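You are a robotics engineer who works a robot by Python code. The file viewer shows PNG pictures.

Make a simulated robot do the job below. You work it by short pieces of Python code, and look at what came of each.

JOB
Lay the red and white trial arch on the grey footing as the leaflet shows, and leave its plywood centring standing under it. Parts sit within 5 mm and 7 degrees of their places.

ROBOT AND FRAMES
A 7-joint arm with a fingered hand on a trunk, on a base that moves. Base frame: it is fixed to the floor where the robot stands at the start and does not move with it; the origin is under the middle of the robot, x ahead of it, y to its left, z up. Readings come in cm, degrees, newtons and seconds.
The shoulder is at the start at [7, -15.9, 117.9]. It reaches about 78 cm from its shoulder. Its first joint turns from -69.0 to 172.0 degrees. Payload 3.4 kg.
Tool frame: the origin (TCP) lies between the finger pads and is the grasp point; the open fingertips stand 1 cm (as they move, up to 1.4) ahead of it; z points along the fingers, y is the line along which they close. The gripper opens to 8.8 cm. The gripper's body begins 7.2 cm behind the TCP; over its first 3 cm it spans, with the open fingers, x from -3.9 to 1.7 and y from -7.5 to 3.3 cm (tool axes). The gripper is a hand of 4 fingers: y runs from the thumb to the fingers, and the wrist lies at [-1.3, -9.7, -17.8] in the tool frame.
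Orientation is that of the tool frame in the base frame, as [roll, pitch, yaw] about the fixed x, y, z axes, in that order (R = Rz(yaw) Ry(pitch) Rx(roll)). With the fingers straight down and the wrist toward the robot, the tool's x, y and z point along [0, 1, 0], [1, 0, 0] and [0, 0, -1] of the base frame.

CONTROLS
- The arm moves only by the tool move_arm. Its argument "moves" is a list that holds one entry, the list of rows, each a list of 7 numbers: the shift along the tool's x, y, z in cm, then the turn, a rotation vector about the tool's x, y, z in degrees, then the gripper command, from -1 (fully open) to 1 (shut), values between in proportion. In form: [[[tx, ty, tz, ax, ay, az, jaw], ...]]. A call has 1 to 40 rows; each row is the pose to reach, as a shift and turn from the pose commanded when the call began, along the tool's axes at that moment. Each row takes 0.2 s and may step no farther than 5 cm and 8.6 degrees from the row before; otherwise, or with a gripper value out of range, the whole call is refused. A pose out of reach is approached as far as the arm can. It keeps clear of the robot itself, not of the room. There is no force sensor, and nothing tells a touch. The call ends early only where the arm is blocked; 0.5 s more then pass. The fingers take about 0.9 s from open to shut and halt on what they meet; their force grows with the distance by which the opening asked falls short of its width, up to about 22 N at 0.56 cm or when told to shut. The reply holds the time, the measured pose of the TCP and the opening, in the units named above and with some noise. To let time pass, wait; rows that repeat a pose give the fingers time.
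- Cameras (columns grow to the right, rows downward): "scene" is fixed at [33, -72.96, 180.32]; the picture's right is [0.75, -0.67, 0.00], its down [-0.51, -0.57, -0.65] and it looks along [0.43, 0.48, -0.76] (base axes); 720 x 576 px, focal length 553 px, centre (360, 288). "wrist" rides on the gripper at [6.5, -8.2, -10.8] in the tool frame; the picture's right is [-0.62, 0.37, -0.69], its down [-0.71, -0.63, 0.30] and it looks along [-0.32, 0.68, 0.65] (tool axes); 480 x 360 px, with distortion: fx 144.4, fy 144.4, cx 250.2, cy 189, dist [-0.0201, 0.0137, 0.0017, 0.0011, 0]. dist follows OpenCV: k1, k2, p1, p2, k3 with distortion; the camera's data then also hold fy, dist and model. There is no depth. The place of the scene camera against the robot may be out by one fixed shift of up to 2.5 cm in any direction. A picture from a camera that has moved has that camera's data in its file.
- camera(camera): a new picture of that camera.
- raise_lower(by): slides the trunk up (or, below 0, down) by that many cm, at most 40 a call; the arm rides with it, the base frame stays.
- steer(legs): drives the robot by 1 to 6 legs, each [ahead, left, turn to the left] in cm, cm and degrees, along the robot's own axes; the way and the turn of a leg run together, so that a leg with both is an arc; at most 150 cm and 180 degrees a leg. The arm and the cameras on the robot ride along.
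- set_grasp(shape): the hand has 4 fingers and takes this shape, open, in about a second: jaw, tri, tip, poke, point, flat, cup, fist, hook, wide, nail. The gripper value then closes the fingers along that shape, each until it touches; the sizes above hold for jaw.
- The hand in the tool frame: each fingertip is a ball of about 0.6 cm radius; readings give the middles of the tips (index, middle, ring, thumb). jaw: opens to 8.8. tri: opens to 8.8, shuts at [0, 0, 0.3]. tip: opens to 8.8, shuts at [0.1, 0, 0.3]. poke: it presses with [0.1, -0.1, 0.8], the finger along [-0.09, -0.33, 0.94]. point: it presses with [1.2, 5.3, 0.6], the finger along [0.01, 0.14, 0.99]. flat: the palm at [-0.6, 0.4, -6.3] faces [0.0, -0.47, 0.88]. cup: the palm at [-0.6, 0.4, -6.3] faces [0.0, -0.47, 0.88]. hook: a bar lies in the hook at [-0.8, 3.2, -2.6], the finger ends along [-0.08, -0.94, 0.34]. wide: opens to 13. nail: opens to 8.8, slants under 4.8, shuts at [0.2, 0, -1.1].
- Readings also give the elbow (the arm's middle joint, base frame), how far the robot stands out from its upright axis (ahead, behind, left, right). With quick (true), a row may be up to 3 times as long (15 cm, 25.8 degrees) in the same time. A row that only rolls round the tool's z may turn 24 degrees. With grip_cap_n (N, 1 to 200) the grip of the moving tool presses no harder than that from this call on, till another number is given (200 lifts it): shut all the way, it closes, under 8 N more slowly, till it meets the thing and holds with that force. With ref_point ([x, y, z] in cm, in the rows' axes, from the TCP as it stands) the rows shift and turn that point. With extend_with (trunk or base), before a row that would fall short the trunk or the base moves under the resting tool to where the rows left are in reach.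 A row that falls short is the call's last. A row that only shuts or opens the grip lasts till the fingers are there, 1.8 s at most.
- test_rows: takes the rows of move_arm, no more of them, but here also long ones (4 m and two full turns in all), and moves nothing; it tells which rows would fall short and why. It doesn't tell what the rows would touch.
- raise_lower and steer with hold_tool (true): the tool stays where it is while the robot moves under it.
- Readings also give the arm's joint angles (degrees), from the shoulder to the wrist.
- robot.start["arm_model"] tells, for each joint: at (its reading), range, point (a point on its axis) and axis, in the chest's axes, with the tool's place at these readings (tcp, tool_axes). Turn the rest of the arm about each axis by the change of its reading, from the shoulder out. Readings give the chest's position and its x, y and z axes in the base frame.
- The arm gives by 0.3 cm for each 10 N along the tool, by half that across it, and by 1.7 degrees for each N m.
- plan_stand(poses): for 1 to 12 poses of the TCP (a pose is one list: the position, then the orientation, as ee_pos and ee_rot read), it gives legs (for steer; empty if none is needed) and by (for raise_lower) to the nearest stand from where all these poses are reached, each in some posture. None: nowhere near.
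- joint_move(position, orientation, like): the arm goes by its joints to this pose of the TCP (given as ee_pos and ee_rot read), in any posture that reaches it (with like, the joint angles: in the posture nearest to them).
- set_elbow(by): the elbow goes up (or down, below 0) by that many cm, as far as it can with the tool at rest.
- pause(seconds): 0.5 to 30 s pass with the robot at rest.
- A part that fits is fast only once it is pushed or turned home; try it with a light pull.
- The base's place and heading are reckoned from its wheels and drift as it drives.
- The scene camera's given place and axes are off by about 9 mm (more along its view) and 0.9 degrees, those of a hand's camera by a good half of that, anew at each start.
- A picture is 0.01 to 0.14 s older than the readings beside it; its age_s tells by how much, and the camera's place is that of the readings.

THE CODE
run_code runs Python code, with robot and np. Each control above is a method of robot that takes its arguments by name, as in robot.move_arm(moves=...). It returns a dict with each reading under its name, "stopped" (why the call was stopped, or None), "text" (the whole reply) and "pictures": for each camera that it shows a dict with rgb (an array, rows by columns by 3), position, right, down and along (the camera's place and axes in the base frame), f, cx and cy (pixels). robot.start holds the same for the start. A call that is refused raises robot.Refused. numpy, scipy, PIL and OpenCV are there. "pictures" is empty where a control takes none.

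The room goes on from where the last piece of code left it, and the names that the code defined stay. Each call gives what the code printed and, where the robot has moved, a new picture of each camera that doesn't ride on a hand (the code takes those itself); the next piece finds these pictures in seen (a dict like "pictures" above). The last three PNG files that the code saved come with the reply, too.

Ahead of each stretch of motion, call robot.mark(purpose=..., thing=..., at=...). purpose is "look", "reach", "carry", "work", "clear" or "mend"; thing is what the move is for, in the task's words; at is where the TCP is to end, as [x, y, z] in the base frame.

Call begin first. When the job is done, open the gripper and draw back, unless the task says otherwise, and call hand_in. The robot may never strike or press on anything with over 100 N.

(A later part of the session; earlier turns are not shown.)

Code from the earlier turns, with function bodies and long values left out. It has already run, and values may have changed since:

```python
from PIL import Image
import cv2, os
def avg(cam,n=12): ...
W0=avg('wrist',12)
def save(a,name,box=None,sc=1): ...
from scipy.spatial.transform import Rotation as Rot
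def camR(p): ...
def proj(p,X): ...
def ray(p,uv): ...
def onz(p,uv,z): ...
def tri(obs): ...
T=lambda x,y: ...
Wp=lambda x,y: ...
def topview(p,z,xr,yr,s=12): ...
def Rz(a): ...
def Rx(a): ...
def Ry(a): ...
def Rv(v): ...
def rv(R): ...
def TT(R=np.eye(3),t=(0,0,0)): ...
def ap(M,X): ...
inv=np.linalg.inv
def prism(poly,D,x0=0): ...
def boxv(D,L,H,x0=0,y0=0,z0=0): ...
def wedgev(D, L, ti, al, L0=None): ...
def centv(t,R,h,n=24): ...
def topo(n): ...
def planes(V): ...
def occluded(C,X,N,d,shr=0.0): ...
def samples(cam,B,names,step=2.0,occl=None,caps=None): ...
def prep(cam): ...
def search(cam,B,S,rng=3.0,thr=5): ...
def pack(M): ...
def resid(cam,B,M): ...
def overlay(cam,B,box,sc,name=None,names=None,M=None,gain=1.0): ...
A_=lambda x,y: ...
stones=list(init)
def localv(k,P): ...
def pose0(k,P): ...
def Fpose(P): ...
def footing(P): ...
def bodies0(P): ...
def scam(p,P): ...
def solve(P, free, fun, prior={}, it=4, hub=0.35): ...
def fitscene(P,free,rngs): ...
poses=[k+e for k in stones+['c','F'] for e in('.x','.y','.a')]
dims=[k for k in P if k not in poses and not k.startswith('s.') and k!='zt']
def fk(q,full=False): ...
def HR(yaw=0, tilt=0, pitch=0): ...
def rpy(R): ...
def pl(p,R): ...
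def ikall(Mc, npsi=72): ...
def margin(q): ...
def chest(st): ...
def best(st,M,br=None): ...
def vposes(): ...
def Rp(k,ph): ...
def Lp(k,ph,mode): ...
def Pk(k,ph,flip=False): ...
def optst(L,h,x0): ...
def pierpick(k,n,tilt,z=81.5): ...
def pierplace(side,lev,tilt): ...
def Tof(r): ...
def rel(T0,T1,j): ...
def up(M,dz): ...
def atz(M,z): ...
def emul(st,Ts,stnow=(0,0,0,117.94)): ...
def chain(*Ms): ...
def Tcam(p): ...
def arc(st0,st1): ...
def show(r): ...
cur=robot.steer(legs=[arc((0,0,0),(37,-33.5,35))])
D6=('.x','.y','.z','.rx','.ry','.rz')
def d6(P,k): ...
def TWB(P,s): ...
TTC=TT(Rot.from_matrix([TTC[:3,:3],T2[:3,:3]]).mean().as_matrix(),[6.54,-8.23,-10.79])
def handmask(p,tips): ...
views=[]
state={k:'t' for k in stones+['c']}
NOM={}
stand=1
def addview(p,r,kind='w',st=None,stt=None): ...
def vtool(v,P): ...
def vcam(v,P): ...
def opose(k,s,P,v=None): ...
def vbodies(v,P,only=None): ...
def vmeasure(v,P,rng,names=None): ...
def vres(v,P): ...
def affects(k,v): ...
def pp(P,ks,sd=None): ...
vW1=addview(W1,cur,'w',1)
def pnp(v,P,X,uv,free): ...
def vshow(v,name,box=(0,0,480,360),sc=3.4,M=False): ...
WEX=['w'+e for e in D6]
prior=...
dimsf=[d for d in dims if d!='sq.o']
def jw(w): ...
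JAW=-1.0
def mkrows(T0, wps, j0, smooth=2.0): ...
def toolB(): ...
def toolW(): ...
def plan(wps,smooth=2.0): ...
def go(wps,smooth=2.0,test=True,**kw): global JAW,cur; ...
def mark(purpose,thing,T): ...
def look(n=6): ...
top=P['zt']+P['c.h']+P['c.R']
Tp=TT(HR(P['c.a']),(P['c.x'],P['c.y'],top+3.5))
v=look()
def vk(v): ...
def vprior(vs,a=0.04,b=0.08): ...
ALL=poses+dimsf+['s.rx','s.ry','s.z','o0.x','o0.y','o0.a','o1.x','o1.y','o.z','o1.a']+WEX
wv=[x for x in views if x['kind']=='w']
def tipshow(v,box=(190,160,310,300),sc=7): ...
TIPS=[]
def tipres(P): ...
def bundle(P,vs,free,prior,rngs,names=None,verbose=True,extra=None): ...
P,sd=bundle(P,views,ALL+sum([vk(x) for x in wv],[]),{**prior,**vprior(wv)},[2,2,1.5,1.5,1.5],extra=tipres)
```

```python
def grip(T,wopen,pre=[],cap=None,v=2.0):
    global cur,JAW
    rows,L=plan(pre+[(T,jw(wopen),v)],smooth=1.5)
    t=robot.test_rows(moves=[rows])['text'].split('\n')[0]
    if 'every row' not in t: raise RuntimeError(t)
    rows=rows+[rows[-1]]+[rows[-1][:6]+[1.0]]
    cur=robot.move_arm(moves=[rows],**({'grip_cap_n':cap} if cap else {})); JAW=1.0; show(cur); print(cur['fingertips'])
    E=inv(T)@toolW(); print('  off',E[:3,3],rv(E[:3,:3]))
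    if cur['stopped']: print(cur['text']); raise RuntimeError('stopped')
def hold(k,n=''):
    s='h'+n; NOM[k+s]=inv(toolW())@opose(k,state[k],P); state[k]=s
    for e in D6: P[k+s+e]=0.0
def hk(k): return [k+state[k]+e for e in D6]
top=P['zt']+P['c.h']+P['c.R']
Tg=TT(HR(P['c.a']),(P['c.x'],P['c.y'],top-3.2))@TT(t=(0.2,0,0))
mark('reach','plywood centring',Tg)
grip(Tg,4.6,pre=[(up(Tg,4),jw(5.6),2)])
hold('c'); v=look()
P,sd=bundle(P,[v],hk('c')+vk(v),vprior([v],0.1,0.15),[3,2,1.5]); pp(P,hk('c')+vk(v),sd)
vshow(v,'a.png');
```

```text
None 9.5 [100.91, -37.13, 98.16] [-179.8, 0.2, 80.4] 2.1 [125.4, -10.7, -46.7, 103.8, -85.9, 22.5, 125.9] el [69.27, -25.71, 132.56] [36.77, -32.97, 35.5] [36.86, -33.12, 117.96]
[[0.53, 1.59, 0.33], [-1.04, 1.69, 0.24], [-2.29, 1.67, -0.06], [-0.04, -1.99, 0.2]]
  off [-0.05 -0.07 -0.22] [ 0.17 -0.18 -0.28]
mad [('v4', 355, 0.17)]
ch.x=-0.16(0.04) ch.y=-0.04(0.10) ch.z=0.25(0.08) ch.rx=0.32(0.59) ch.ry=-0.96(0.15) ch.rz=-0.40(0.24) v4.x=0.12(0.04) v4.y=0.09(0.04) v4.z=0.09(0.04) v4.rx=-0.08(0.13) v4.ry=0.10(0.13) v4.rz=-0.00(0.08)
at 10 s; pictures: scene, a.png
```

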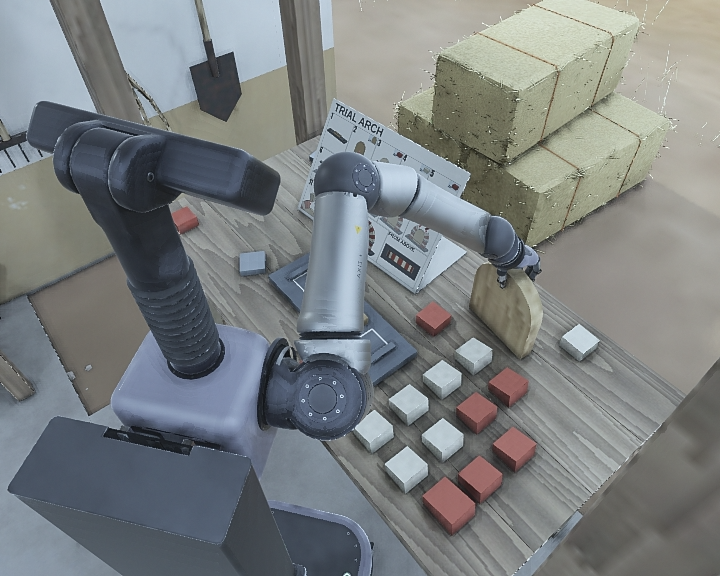

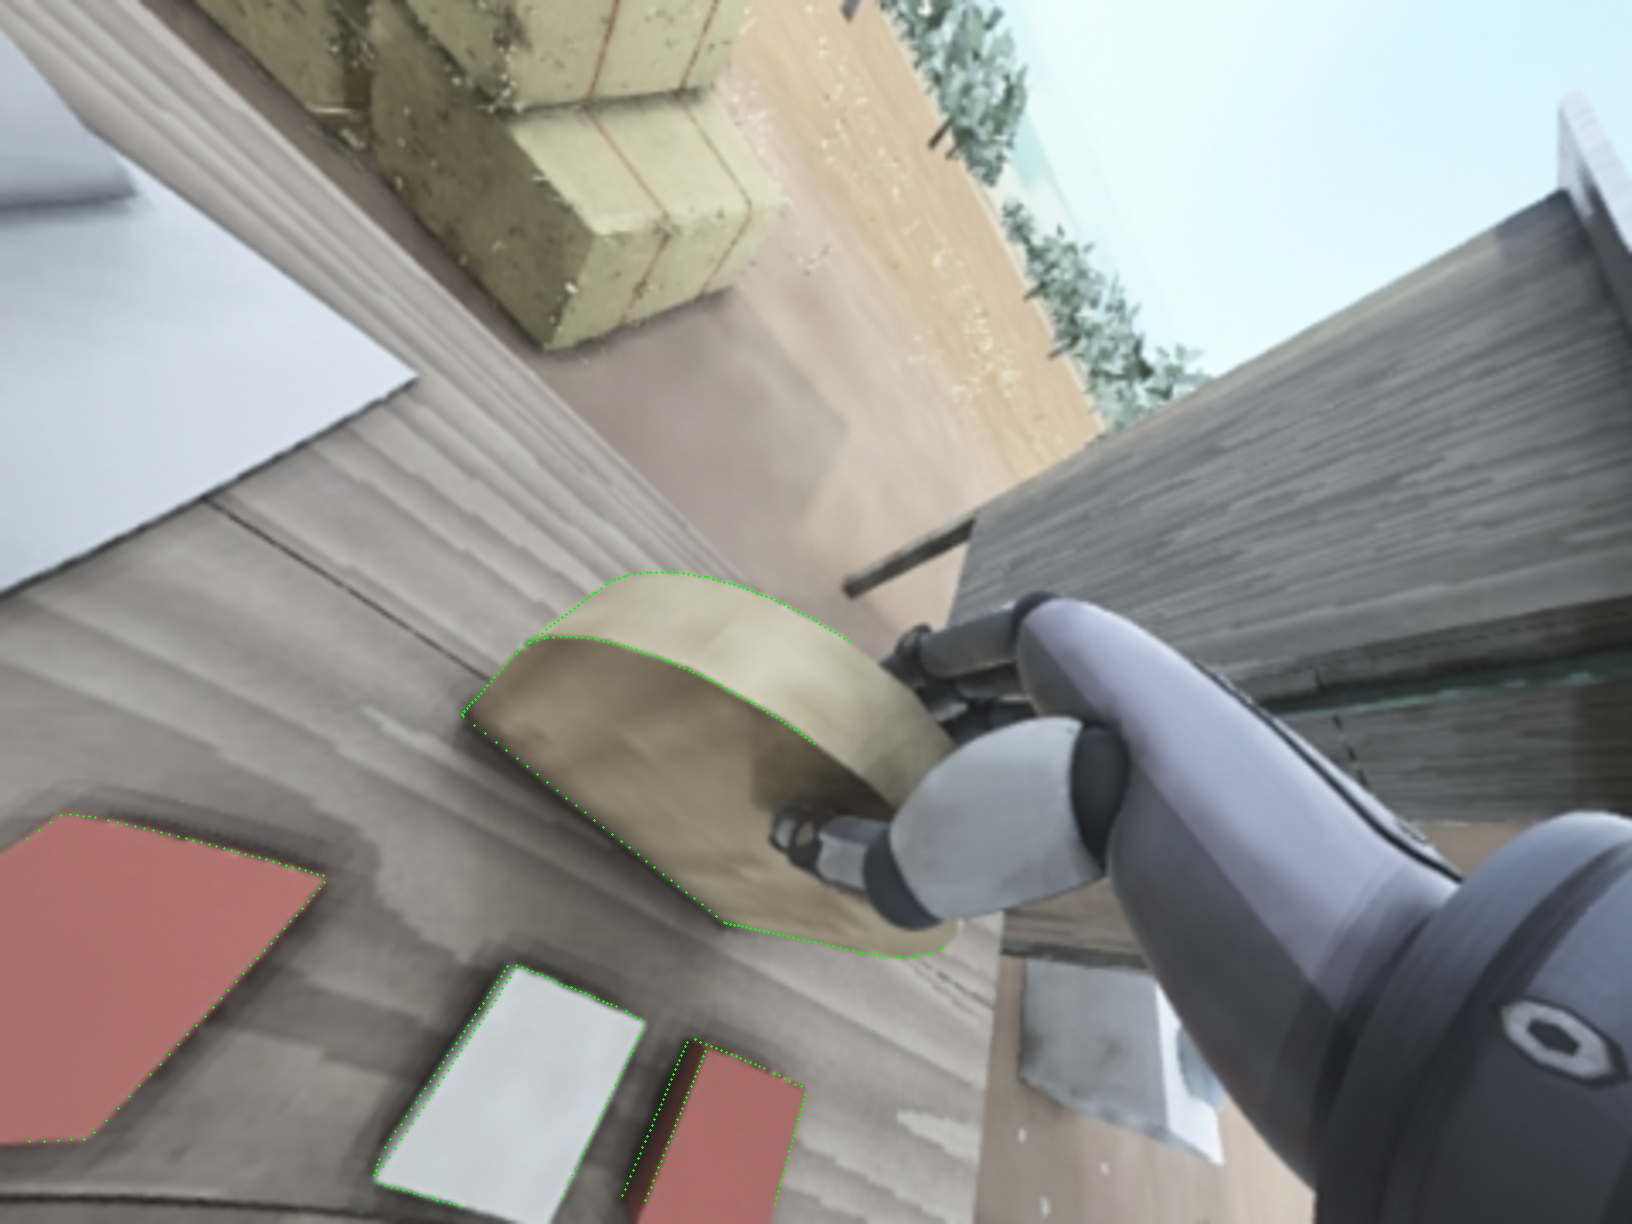

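```python
lastv=v
def toolW():
    TB=toolB()
    if views[-1]['kind']=='w' and views[-1]['stand']==stand and np.allclose(TB,views[-1]['TB'],atol=1e-6): return vtool(views[-1],P)
    return TWB(P,stand)@TB
def inhand(k): return NOM[k+state[k]]@d6(P,k+state[k])
def toolfor(k,Tobj): return Tobj@inv(inhand(k))
F=Fpose(P)
Tpre=TT(HR(P['F.a']),toolfor('c',F@TT(t=(0,0,3.6)))[:3,3])
T0=toolW()
Tv=TT(HR(-7),(89,-32,T0[2,3]+7))
mark('carry','plywood centring',up(Tpre,-3.6))
go([(up(T0,6),1,2.0),(Tv,1,3.5),(up(Tpre,1.5),1,3.5),(Tpre,1,1.2)])
old=inhand('c'); NOM['ch2']=old; state['c']='h2'
v=look()
P,sd=bundle(P,[v],hk('c')+vk(v),vprior([v],0.15,0.2),[5,3,2,1.5]); pp(P,hk('c')+vk(v),sd)
vshow(v,'a.png');
```

```text
Traceback (most recent call last):
  File "code20", line 14, in <module>
    go([(up(T0,6),1,2.0),(Tv,1,3.5),(up(Tpre,1.5),1,3.5),(Tpre,1,1.2)])
    ~~^^^^^^^^^^^^^^^^^^^^^^^^^^^^^^^^^^^^^^^^^^^^^^^^^^^^^^^^^^^^^^^^^
  File "code16", line 32, in go
    if 'every row' not in t: raise RuntimeError(t)
                             ^^^^^^^^^^^^^^^^^^^^^
RuntimeError: would fall short: row 9, 10, 11, 12, 13, 14, 15, 16, 17 (row 9: the arm would meet the robot's body; short by 2.2 cm and 0.0 degrees; another posture of the arm reaches the last pose; with extend_with the robot looks for a place from which the rows are in reach)
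at 10 s; pictures: scene
```

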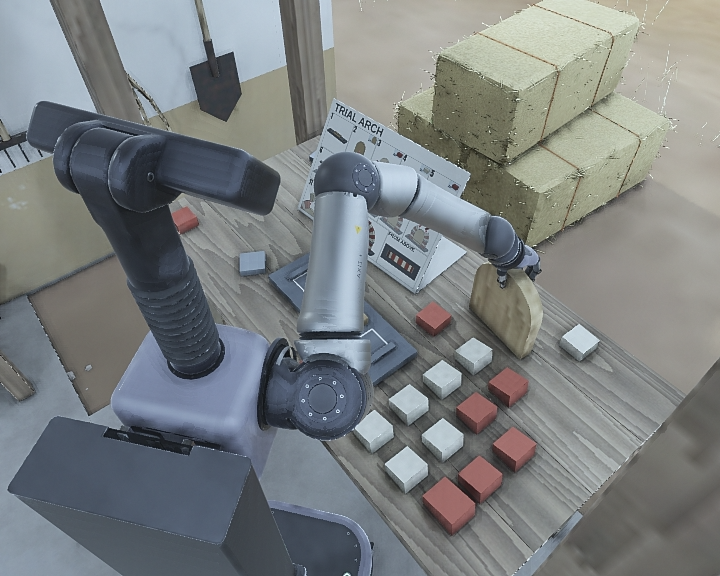

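```python
def test(wps,smooth=2.0):
    rows,L=plan(wps,smooth); return len(rows),robot.test_rows(moves=[rows])['text'].split('\n')[0][:150]
for via,dz in [((89,-32),5.5),((92,-30),5.5),((93,-28),7),((86,-38),5.5),((84,-42),7),((91,-31),4.8)]:
    for yaw in(-7,-20,10):
        Tv=TT(HR(yaw),(*via,T0[2,3]+dz))
        print(via,dz,yaw,test([(up(T0,min(dz,5)),1,2.0),(Tv,1,3.5),(up(Tpre,0.3),1,3.5),(Tpre,1,1.2)]))
st1=np.array([36.8+2.06,-33-0.76,35.5,117.9-1.95])
for M in (T0,up(T0,5),TT(HR(-7),(89,-32,103)),Tpre):
    q,el=ikall(inv(chest(st1))@M,36); m=margin(q); i=(m>0)&(q[:,5]>-20)
    print(np.c_[q[i],ap(chest(st1),el[i]),m[i]].round())
```

```text
(89, -32) 5.5 -7 (16, "would fall short: row 9, 10, 11, 12, 13, 14, 15, 16 (row 9: the arm would meet the robot's body; short by 2.2 cm and 0.0 degrees; another posture of t")
(89, -32) 5.5 -20 (16, "would fall short: row 7, 8, 9, 10, 11, 12, 13, 14, 15, 16 (row 7: the arm would meet the robot's body; short by 3.5 cm and 2.0 degrees; another postur")
(89, -32) 5.5 10 (16, 'every row is in reach')
(92, -30) 5.5 -7 (15, "would fall short: row 8, 9, 10, 11, 12, 13, 14, 15 (row 8: the arm would meet the robot's body; short by 2.4 cm and 0.0 degrees; another posture of th")
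(92, -30) 5.5 -20 (15, "would fall short: row 6, 7, 8, 9, 10, 11, 12, 13, 14, 15 (row 6: the arm would meet the robot's body; short by 1.2 cm and 1.0 degrees; another posture")
(92, -30) 5.5 10 (15, 'every row is in reach')
(93, -28) 7 -7 (15, "would fall short: row 7, 8, 9, 10, 11, 12, 13, 14, 15 (row 7: the arm would meet the robot's body; short by 1.2 cm and 0.0 degrees; another posture of")
(93, -28) 7 -20 (15, "would fall short: row 6, 7, 8, 9, 10, 11, 12, 13, 14, 15 (row 6: the arm would meet the robot's body; short by 2.4 cm and 2.0 degrees; another posture")
(93, -28) 7 10 (15, "would fall short: row 10, 11, 12, 13, 14, 15 (row 10: the arm would meet the robot's body; short by 3.5 cm and 2.0 degrees; another posture of the arm")
(86, -38) 5.5 -7 (18, "would fall short: row 10, 11, 12, 13, 14, 15, 16, 17, 18 (row 10: the arm would meet the robot's body; short by 1.7 cm and 0.0 degrees; another postur")
(86, -38) 5.5 -20 (18, "would fall short: row 9, 10, 11, 12, 13, 14, 15, 16, 17, 18 (row 9: the arm would meet the robot's body; short by 2.5 cm and 0.0 degrees; another post")
(86, -38) 5.5 10 (18, 'would fall short: row 10, 11, 12, 13, 14, 15, 16, 17, 18 (row 10: joint 4 at its end (1 is at the shoulder); short by 2.2 cm and 1.0 degrees; another ')
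(84, -42) 7 -7 (20, 'would fall short: row 9, 10, 11, 12, 13, 14, 15, 16, 17, 18, 19, 20 (row 9: joint 4 at its end (1 is at the shoulder); short by 0.9 cm and 0.0 degrees')
(84, -42) 7 -20 (20, 'would fall short: row 9, 10, 11, 12, 13, 14, 15, 16, 17, 18, 19, 20 (row 9: joint 4 at its end (1 is at the shoulder); short by 0.8 cm and 0.0 degrees')
(84, -42) 7 10 (20, 'would fall short: row 9, 10, 11, 12, 13, 14, 15, 16, 17, 18, 19, 20 (row 9: joint 4 at its end (1 is at the shoulder); short by 0.6 cm and 0.0 degrees')
(91, -31) 4.8 -7 (15, "would fall short: row 8, 9, 10, 11, 12, 13, 14, 15 (row 8: the arm would meet the robot's body; short by 1.2 cm and 0.0 degrees; another posture of th")
(91, -31) 4.8 -20 (15, "would fall short: row 6, 7, 8, 9, 10, 11, 12, 13, 14, 15 (row 6: the arm would meet the robot's body; short by 1.0 cm and 1.0 degrees; another posture")
(91, -31) 4.8 10 (15, 'every row is in reach')
[[ 131.   -4.  -39.  104.   88.  -14.  -55.   72.  -30.  133.   19.]
 [ 136.    3.  -33.  104.   75.   -6.  -49.   73.  -33.  134.   26.]
 [ 140.   10.  -28.  104.  -47.   -3.   67.   73.  -36.  135.   30.]
 [ 144.   17.  -23.  104.  -83.  -10.   97.   74.  -40.  136.   26.]
 [ 147.   24.  -18.  104.  -91.  -17.   99.   74.  -43.  135.   23.]
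 [ 105.  -22.  -70.  104.  -73.   44.  133.   70.  -21.  122.    1.]
 [ 113.  -19.  -61.  104.  -77.   37.  130.   71.  -22.  125.    4.]
 [ 120.  -15.  -53.  104.  -81.   29.  127.   71.  -24.  128.    8.]
 [ 126.  -10.  -46.  104.  -86.   21.  125.   72.  -27.  131.   13.]
 [ 131.   -4.  -39.  104.  -92.   14.  125.   72.  -30.  133.   19.]
 [ 136.    3.  -33.  104. -105.    6.  131.   73.  -33.  134.   26.]
 [ 140.   10.  -28.  104.  133.    3. -113.   73.  -36.  135.   30.]
 [ 144.   17.  -23.  104.   97.   10.  -83.   74.  -40.  136.   26.]
 [ 147.   24.  -18.  104.   89.   17.  -81.   74.  -43.  135.   23.]
 [ 149.   32.  -13.  104.   84.   25.  -83.   74.  -47.  134.   21.]
 [ 151.   40.   -8.  104.   79.   33.  -85.   75.  -50.  133.   19.]
 [ 152.   48.   -3.  104.   75.   40.  -88.   75.  -53.  131.   18.]
 [ 152.   56.    3.  104.   71.   48.  -91.   75.  -56.  128.   18.]
 [ 150.   64.   11.  104.   67.   55.  -95.   75.  -58.  125.   20.]
 [ 144.   72.   23.  104.   63.   62.  -98.   76.  -59.  122.   26.]
 [ 126.   78.   46.  104.   58.   68. -103.   75.  -60.  119.   40.]
 [  82.   81.   95.  104.   53.   75. -107.   75.  -61.  115.   40.]
 [  43.   77.  140.  104.   48.   81. -112.   75.  -60.  112.    7.]
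 [  43.   -5. -139.  104.  -32.   93.  170.   70.  -30.   97.    2.]
 [  49.  -11. -133.  104.  -39.   89.  164.   70.  -27.   99.    8.]
 [  55.  -16. -125.  104.  -45.   84.  158.   70.  -25.  102.    7.]
 [  62.  -20. -117.  104.  -50.   78.  153.   70.  -23.  104.    3.]
 [  70.  -23. -108.  104.  -55.   72.  148.   70.  -21.  108.    0.]
 [ -54.  102. -134.  104.   58.   68. -103.   75.  -60.  119.   12.]]
[[ 138.   -6.  -41.  103.   64.  -17.  -34.   70.  -30.  135.   17.]
 [ 143.    1.  -35.  103.   39.  -11.  -14.   70.  -33.  137.   24.]
 [ 147.    7.  -29.  103.  -11.   -9.   29.   71.  -37.  138.   23.]
 [ 151.   15.  -24.  103.  -51.  -13.   64.   71.  -40.  138.   19.]
 [ 154.   22.  -19.  103.  -70.  -20.   77.   72.  -44.  138.   16.]
 [ 118.  -20.  -64.  103.  -88.   40.  136.   70.  -22.  128.    3.]
 [ 126.  -16.  -56.  103.  -94.   32.  137.   70.  -25.  131.    7.]
 [ 132.  -11.  -48.  103. -103.   24.  139.   70.  -27.  133.   12.]
 [ 138.   -6.  -41.  103. -116.   17.  146.   70.  -30.  135.   17.]
 [ 143.    1.  -35.  103. -141.   11.  166.   70.  -33.  137.    6.]
 [ 151.   15.  -24.  103.  129.   13. -116.   71.  -40.  138.   19.]
 [ 154.   22.  -19.  103.  110.   20. -103.   72.  -44.  138.   16.]
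 [ 156.   30.  -14.  103.   99.   27.  -98.   72.  -47.  137.   14.]
 [ 158.   38.   -9.  103.   91.   35.  -97.   73.  -51.  135.   12.]
 [ 160.   46.   -4.  103.   85.   43.  -97.   73.  -53.  133.   10.]
 [ 160.   54.    2.  103.   80.   50.  -98.   74.  -56.  131.   10.]
 [ 159.   61.    9.  103.   75.   58. -101.   74.  -58.  128.   11.]
 [ 154.   69.   19.  103.   70.   65. -103.   75.  -59.  124.   16.]
 [ 141.   76.   37.  103.   64.   72. -106.   75.  -60.  121.   29.]
 [ 107.   81.   77.  103.   59.   79. -110.   75.  -61.  117.   36.]
 [  60.   79.  129.  103.   53.   85. -115.   76.  -60.  114.   18.]
 [  50.   -3. -141.  103.  -35.   99.  169.   73.  -30.  100.    3.]
 [  55.   -9. -135.  103.  -43.   94.  163.   72.  -27.  102.    9.]
 [  61.  -14. -128.  103.  -49.   89.  157.   72.  -24.  104.    9.]
 [  68.  -19. -120.  103.  -55.   83.  152.   71.  -22.  107.    4.]
 [  76.  -22. -111.  103.  -61.   76.  148.   71.  -21.  110.    1.]
 [ -39.  104. -143.  103.   64.   72. -106.   75.  -60.  121.    4.]]
[[ 164.  -15.  -20.  133.    7.   -4.   25.   58.  -32.  141.    6.]
 [ 167.   -6.  -16.  133.  -70.   -9.   97.   60.  -36.  143.    3.]
 [ 170.    3.  -13.  133.  -83.  -18.  106.   61.  -40.  143.    0.]
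 [ 167.   -6.  -16.  133.  110.    9.  -83.   60.  -36.  143.    3.]
 [ 170.    3.  -13.  133.   97.   18.  -74.   61.  -40.  143.    0.]
 [ 166.   68.   18.  133.   70.   80.  -83.   73.  -60.  126.    4.]
 [ 153.   76.   34.  133.   66.   88.  -86.   74.  -61.  122.   11.]
 [ 110.   82.   80.  133.   61.   96.  -90.   75.  -61.  118.   11.]
 [  56.   79.  137.  133.   56.  104.  -95.   75.  -60.  113.   10.]
 [ -27.  104. -146.  133.   66.   88.  -86.   74.  -61.  122.    1.]]
[[163. -22.  19. 117. 138.  30. -78.  55. -27. 140.   1.]
 [160. -14.  23. 117. 124.  36. -68.  59. -29. 140.   9.]
 [156.  -7.  28. 117. 114.  43. -62.  62. -31. 140.  14.]
 [152.   1.  32. 117. 106.  51. -58.  66. -33. 139.  18.]
 [147.   8.  38. 117.  99.  59. -56.  69. -34. 138.  23.]
 [141.  15.  44. 117.  93.  68. -55.  72. -36. 136.  27.]
 [134.  21.  51. 117.  88.  76. -55.  75. -37. 133.  27.]
 [127.  26.  59. 117.  82.  84. -56.  77. -38. 130.  27.]
 [118.  30.  68. 117.  77.  93. -57.  79. -38. 127.  22.]
 [108.  32.  78. 117.  71. 101. -60.  81. -39. 123.  14.]
 [ 98.  33.  88. 117.  65. 108. -63.  81. -39. 119.   7.]]
at 10 s; pictures: scene
```

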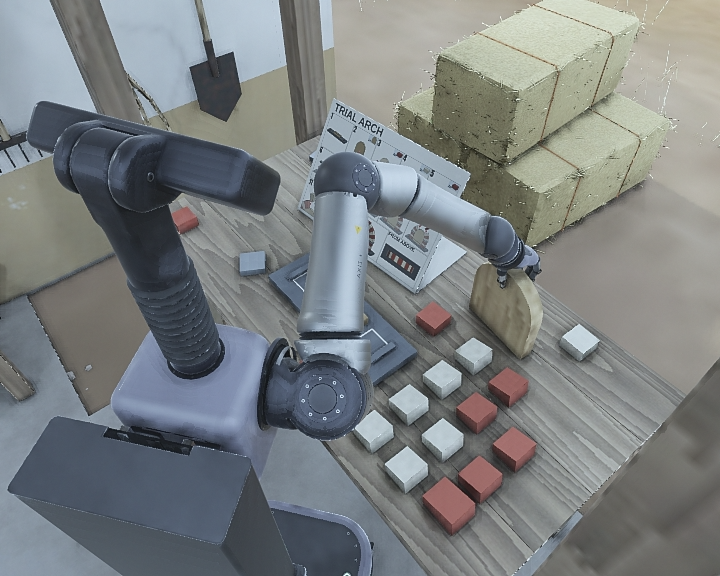

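```python
Tv=TT(HR(11),(90.5,-31,T0[2,3]+5.6))
mark('carry','plywood centring',up(Tpre,-3.6))
go([(up(T0,5),1,2.0),(Tv,1,3.2),(up(Tpre,0.4),1,3.2),(Tpre,1,1.2)])
old=inhand('c'); NOM['ch2']=old; state['c']='h2'
v=look()
P,sd=bundle(P,[v],hk('c')+vk(v),vprior([v],0.15,0.2),[5,3,2,1.5]); pp(P,hk('c')+vk(v),sd)
vshow(v,'a.png');
```

```text
17 rows; None 14.0 [77.59, -9.89, 103.34] [-179.9, -0.1, 86.3] 2.01 [156.1, -8.2, 27.2, 115.8, -63.9, -42.5, 116.9] el [59.63, -29.89, 142.04] [36.77, -32.97, 35.5] [36.99, -32.93, 117.96]
  off [ 0.25  0.36 -0.11] [0.06 0.18 0.32]
mad [('v5', 748, 0.22)]
ch2.x=-0.10(0.03) ch2.y=0.17(0.09) ch2.z=-0.04(0.06) ch2.rx=0.22(0.52) ch2.ry=0.30(0.13) ch2.rz=-1.15(0.21) v5.x=0.34(0.04) v5.y=-0.50(0.05) v5.z=0.13(0.04) v5.rx=0.14(0.15) v5.ry=0.02(0.08) v5.rz=-0.00(0.04)
at 14 s; pictures: scene, a.png
```

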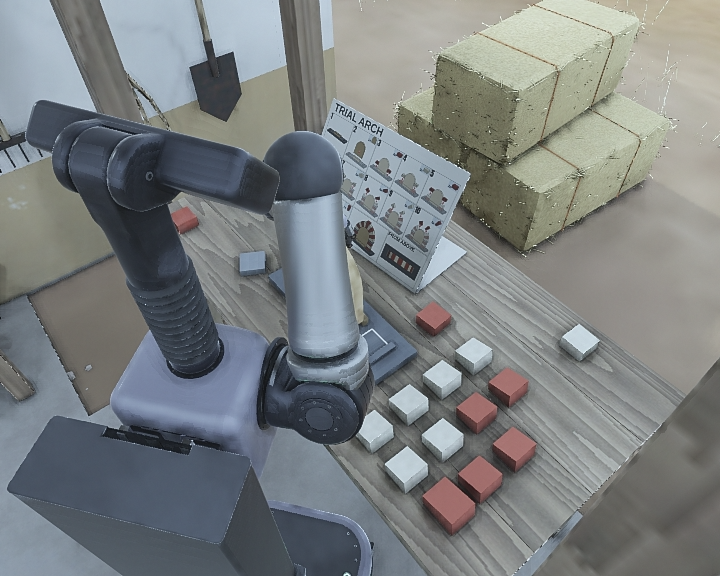

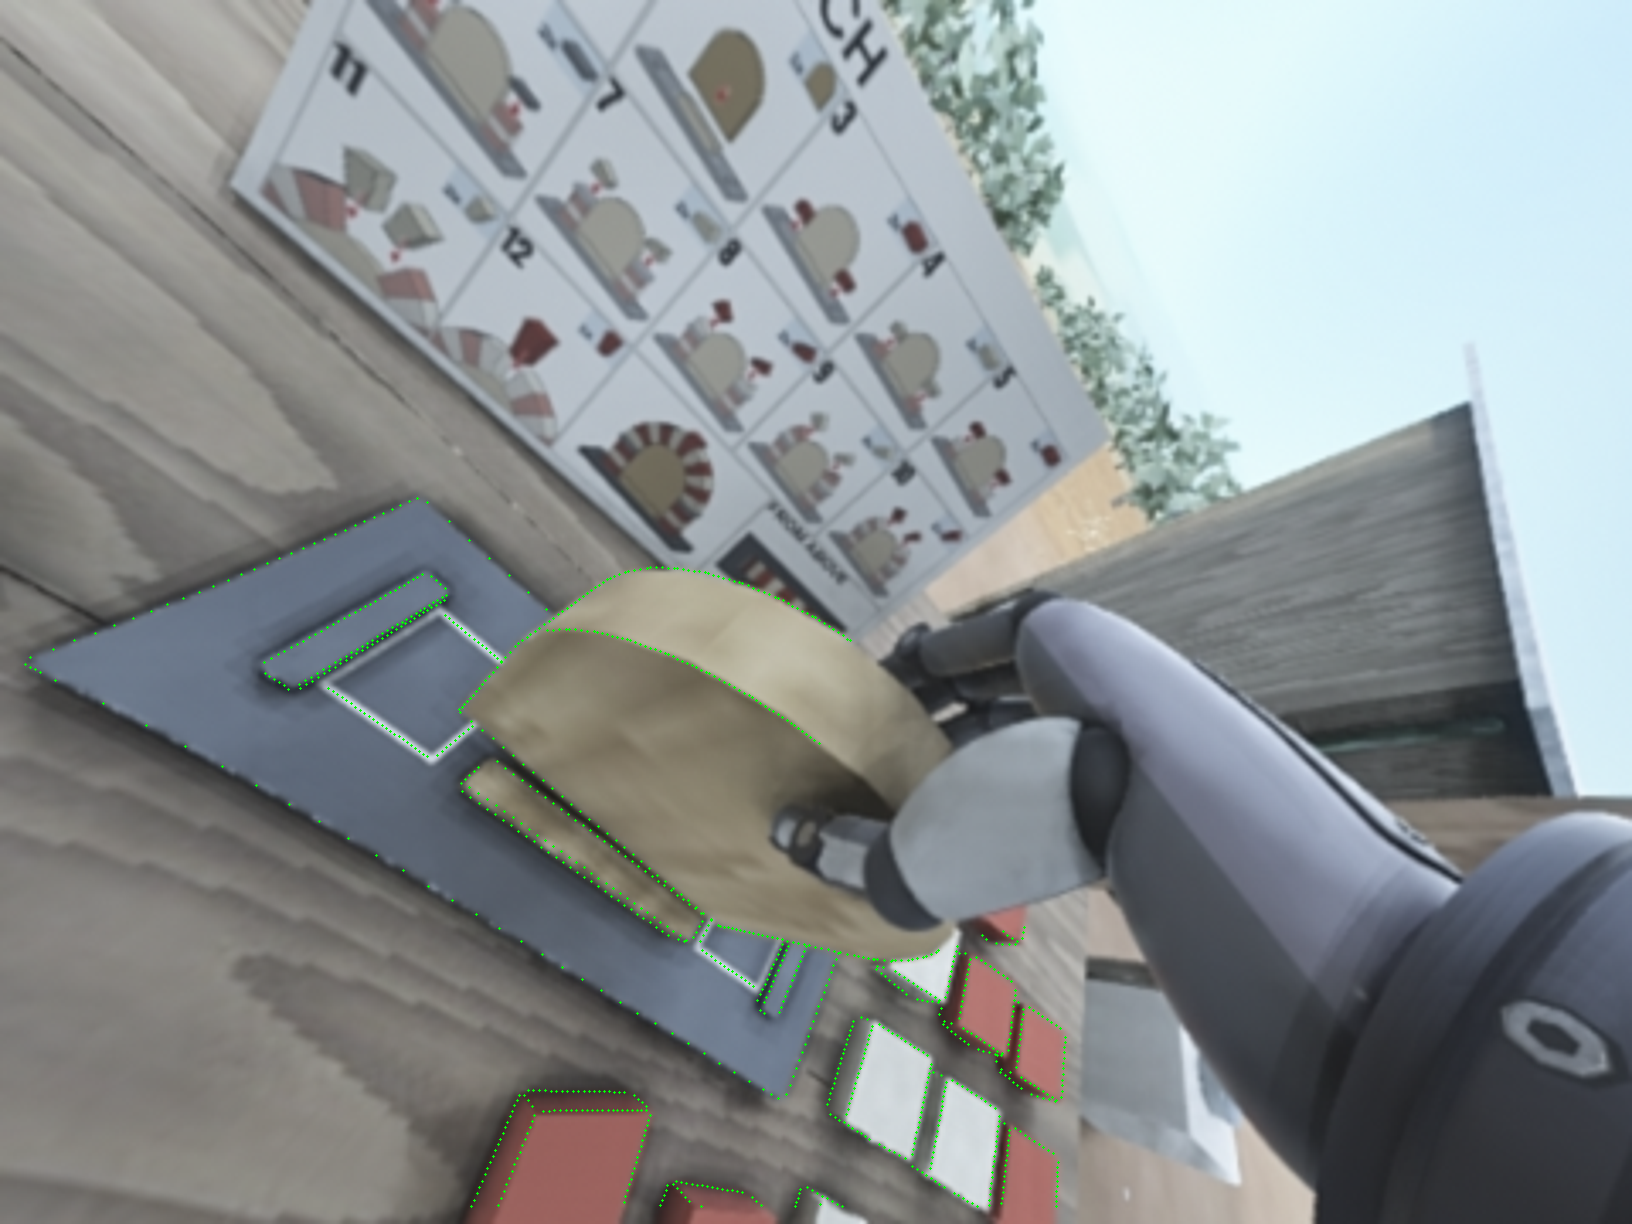

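```python
def full(vs=None,a=0.08,b=0.12,rngs=[2,1.5,1.5],ex=[],fix=[]):
    global P
    vs=vs or views; wv=[x for x in vs if x['kind']=='w']
    ks=sorted({k+s for x in vs for k,s in x['state'].items() if s!='t'})
    ob=[k+e for k in ks for e in D6]
    st=[ 'o%d.%s'%(s,e) for s in sorted({x['stand'] for x in wv}) for e in 'xya']
    po=[k+e for k in stones+['c','F'] for e in('.x','.y','.a')]
    free=[k for k in po+dimsf+['s.rx','s.ry','s.z','o.z']+st+WEX+ex+ob+sum([vk(x) for x in wv],[]) if k not in fix]
    P,sd=bundle(P,vs,free,{**prior,**vprior(wv,a,b)},rngs,extra=tipres)
    pp(P,dimsf+['s.rx','s.ry','s.z','o.z']+st+WEX+ex,sd)
    for x in wv: print(x['id'],np.array([P[k] for k in vk(x)]))
    return sd
sd=full()
print('centring in footing frame'); E=inv(Fpose(P))@opose('c','h2',P,v); print(E[:3,3],rv(E[:3,:3])); pp(P,hk('c'),sd)
vshow(v,'a.png',(100,150,300,300),8);
```

```text
mad [('v0', 2009, 0.12), ('v1', 529, 0.24), ('v2', 1041, 0.13), ('v3', 353, 0.15), ('v4', 354, 0.17), ('v5', 736, 0.16)]
F.D=12.93(0.05) F.L=37.86(0.11) F.H=1.74(0.06) ra.L=13.92(0.12) ra.w=1.42(0.02) ra.h=2.17(0.05) ra.g=3.14(0.04) st.D=6.90(0.09) st.w=1.38(0.03) st.h=0.74(0.04) st.y=14.15(0.05) sq.D=5.33(0.04) sq.i=8.61(0.04) c.t=2.97(0.03) c.R=8.38(0.04) c.h=10.53(0.07) p.D=5.45(0.03) p.L=5.44(0.03) p.H=2.77(0.05) g.D=5.68(0.14) g.L=5.94(0.15) g.H=2.15(0.20) v.D=5.47(0.02) v.L=5.48(0.02) v.t=2.16(0.05) v.al=16.53(0.35) k.L=7.21(0.07) s.rx=0.94(0.12) s.ry=0.55(0.13) s.z=-2.16(0.33) o.z=-2.20(0.16) o0.x=0.65(0.29) o0.y=-0.16(0.28) o0.a=0.17(0.26) o1.x=0.93(0.33) o1.y=-1.02(0.22) o1.a=0.46(0.16) w.x=0.11(0.09) w.y=-1.01(0.10) w.z=0.66(0.22) w.rx=-0.81(0.13) w.ry=-0.03(0.11) w.rz=-0.18(0.13)
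v1 [ 0.   -0.   -0.   -0.02  0.05 -0.  ]
v2 [-0.    0.02  0.03  0.01 -0.05  0.06]
v3 [-0.05 -0.03 -0.06  0.05 -0.06 -0.02]
v4 [ 0.02  0.06 -0.01 -0.04  0.02 -0.01]
v5 [ 0.03 -0.05  0.03  0.02  0.03  0.01]
centring in footing frame
[-0.03  0.92  3.59] [ 0.92 -0.72 -2.07]
ch2.x=0.14(0.13) ch2.y=0.03(0.14) ch2.z=0.04(0.17) ch2.rx=0.19(0.51) ch2.ry=0.31(0.17) ch2.rz=-1.45(0.27)
at 14 s; pictures: a.png
```

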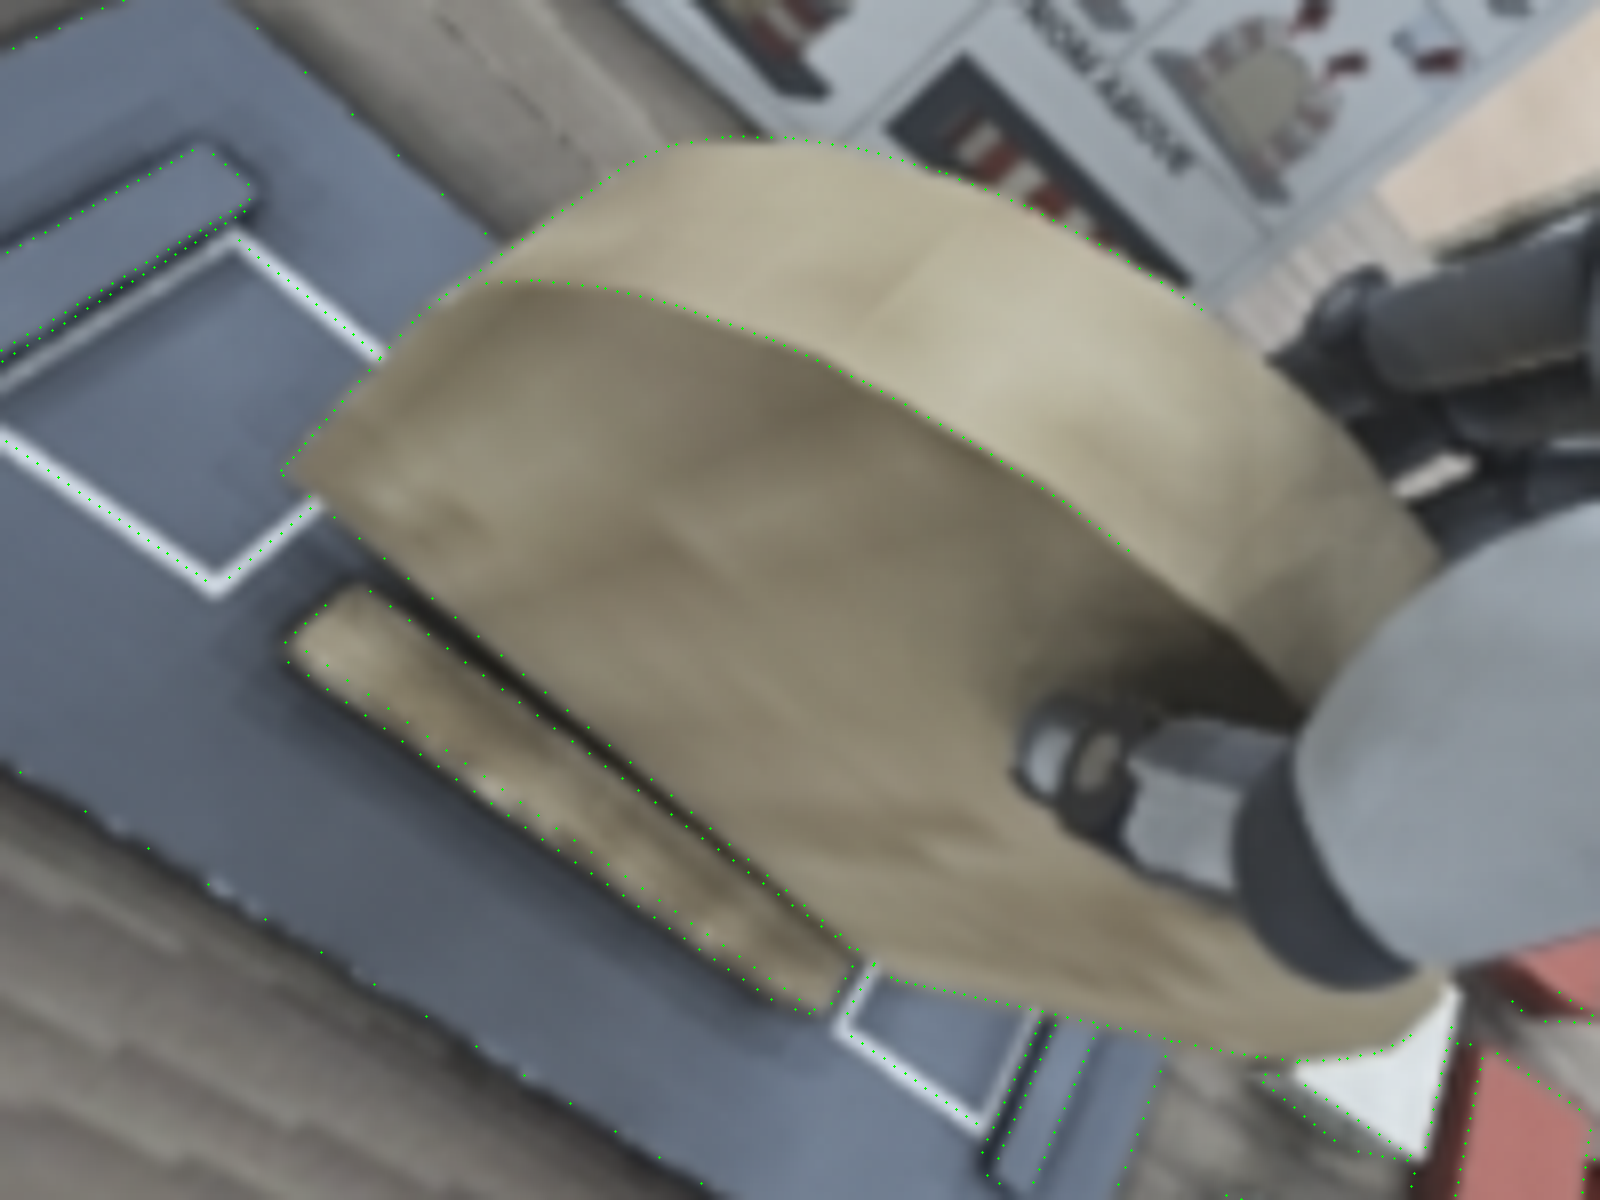

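```python
def report(k,Tgoal,v=None):
    v=v or views[-1]; E=inv(Tgoal)@opose(k,state[k],P,v); print(k,'from goal',E[:3,3],rv(E[:3,:3])); return E
def loc(k=None,rngs=[4,3,2,1.5],a=0.12,b=0.15,n=6,more=[]):
    global P
    v=look(n); fr=vk(v)+(hk(k) if k else [])+more
    pr=vprior([v],a,b)
    if k: pr.update({kk:(P.get(kk,0),0.3 if i<3 else 2.0) for i,kk in enumerate(hk(k))})
    P,sd=bundle(P,[v],fr,pr,rngs); pp(P,fr,sd); return v
def rehold(k):
    old=inhand(k); s=state[k]; n='h%d'%(int(s[1:] or 1)+1); NOM[k+n]=old; state[k]=n
F=Fpose(P)
go([(toolfor('c',F@TT(t=(0,0,2.55))),1,0.7)],smooth=1.5)
v=loc('c'); report('c',F)
vshow(v,'a.png',(100,150,300,300),8);
```

```text
4 rows; None 15.2 [77.64, -10.86, 102.34] [-179.4, 0.6, 88.3] 2.01 [155.7, -8.3, 25.6, 117.8, -66.2, -39.6, 117.1] el [60.16, -29.74, 141.98] [36.77, -32.97, 35.5] [36.97, -32.93, 117.96]
  off [-0.21 -0.16 -0.01] [-0.33  0.05  0.06]
mad [('v6', 742, 0.17)]
v6.x=0.00(0.03) v6.y=0.11(0.04) v6.z=-0.00(0.03) v6.rx=-0.05(0.12) v6.ry=0.09(0.06) v6.rz=-0.02(0.04) ch2.x=0.16(0.03) ch2.y=-0.02(0.08) ch2.z=0.03(0.06) ch2.rx=-0.08(0.47) ch2.ry=0.26(0.13) ch2.rz=-1.66(0.20)
c from goal [ 0.09 -0.22  2.55] [-0.11 -0.43 -0.25]
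at 15 s; pictures: scene, a.png
```

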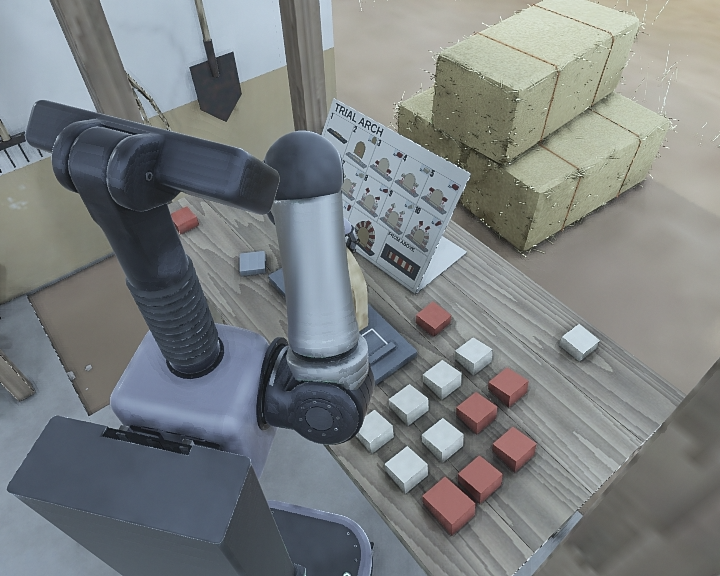

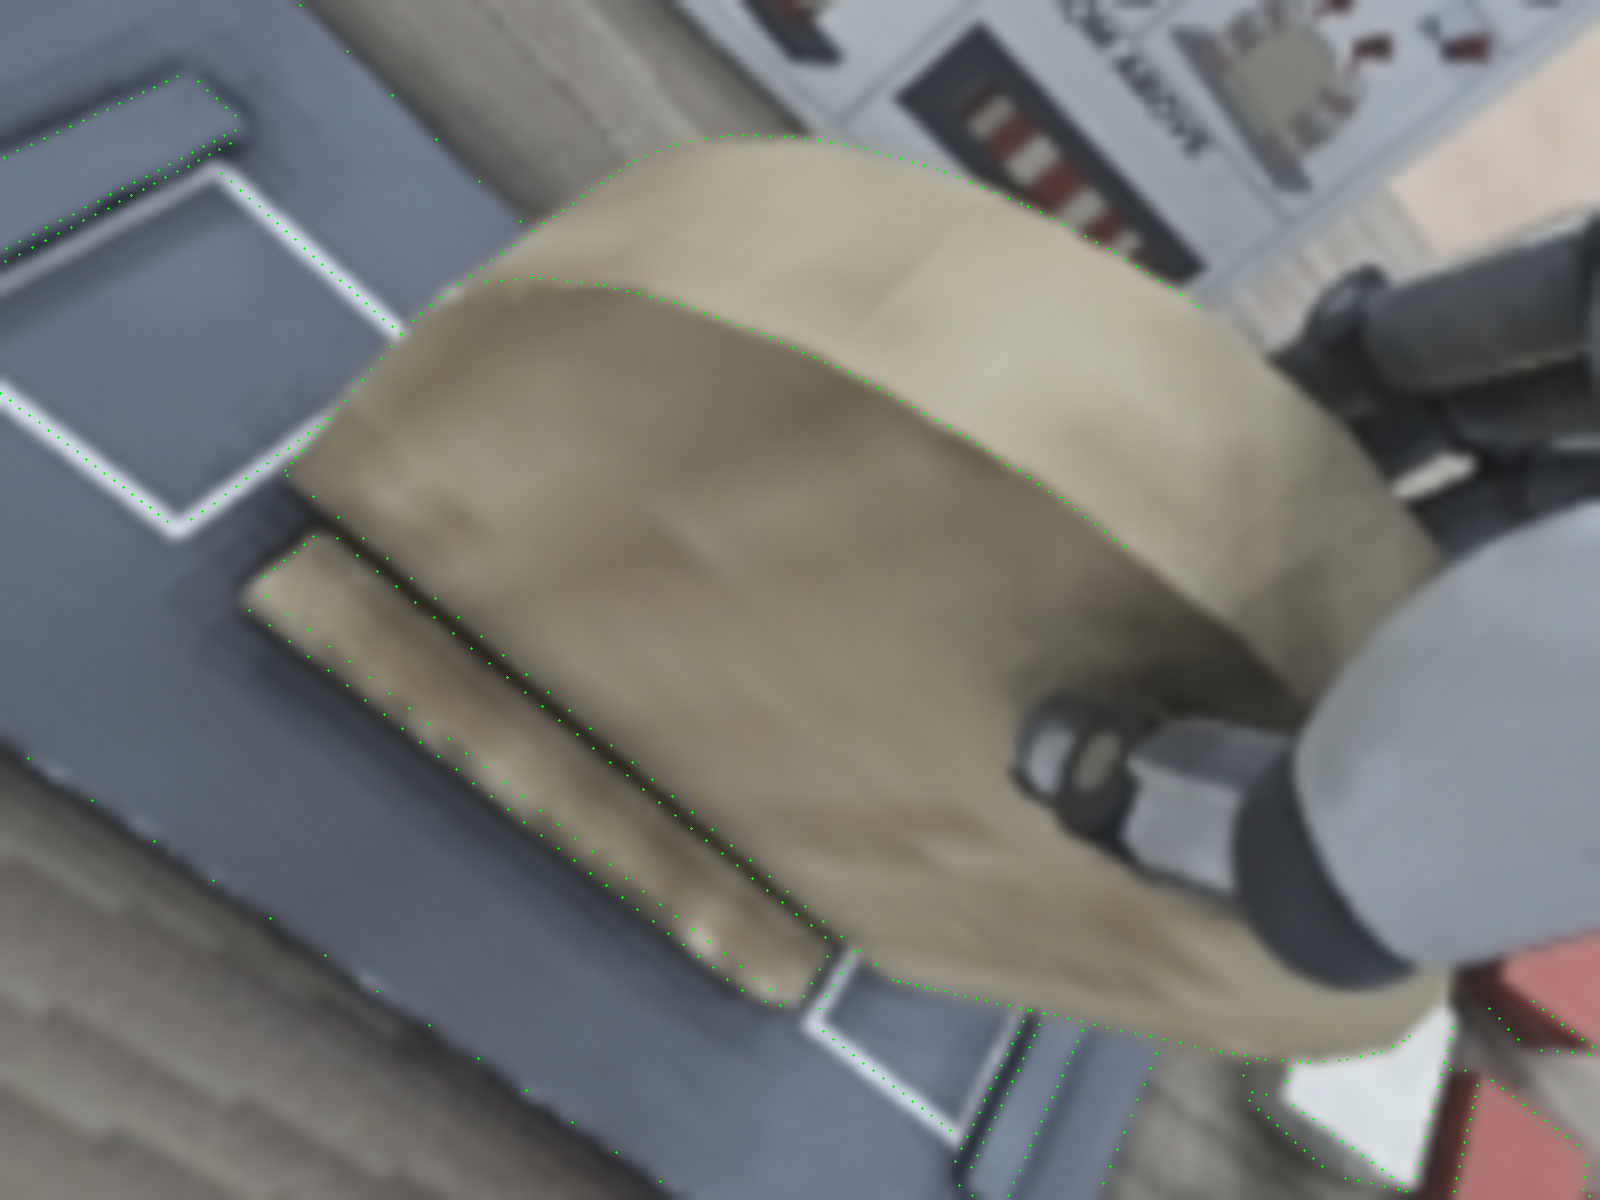

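```python
go([(toolfor('c',F@TT(t=(0,0,2.35))),1,0.3),(toolfor('c',F@TT(t=(0,0,1.5))),1,0.5),(toolfor('c',F@TT(t=(0,0,-0.05))),1,0.6)],smooth=1.0)
rehold('c'); v=loc('c'); report('c',F)
vshow(v,'a.png',(100,150,300,300),8);
```

```text
6 rows; None 17.0 [77.53, -10.96, 100.78] [-179.4, 0.4, 88.9] 2.14 [152.0, -7.3, 26.1, 117.7, -72.0, -40.1, 122.0] el [61.32, -29.36, 141.09] [36.77, -32.97, 35.5] [36.58, -33.02, 117.96]
  off [-0.12 -0.34 -0.94] [-0.33 -0.06 -0.17]
mad [('v7', 671, 0.2)]
v7.x=-0.00(0.03) v7.y=0.12(0.04) v7.z=-0.05(0.03) v7.rx=-0.04(0.12) v7.ry=0.08(0.06) v7.rz=-0.03(0.04) ch3.x=0.46(0.06) ch3.y=-0.09(0.10) ch3.z=0.44(0.22) ch3.rx=-0.82(0.58) ch3.ry=-2.83(0.44) ch3.rz=-0.85(0.33)
c from goal [ 0.35 -0.2   1.38] [-0.76 -3.19 -0.65]
at 17 s; pictures: scene, a.png
```

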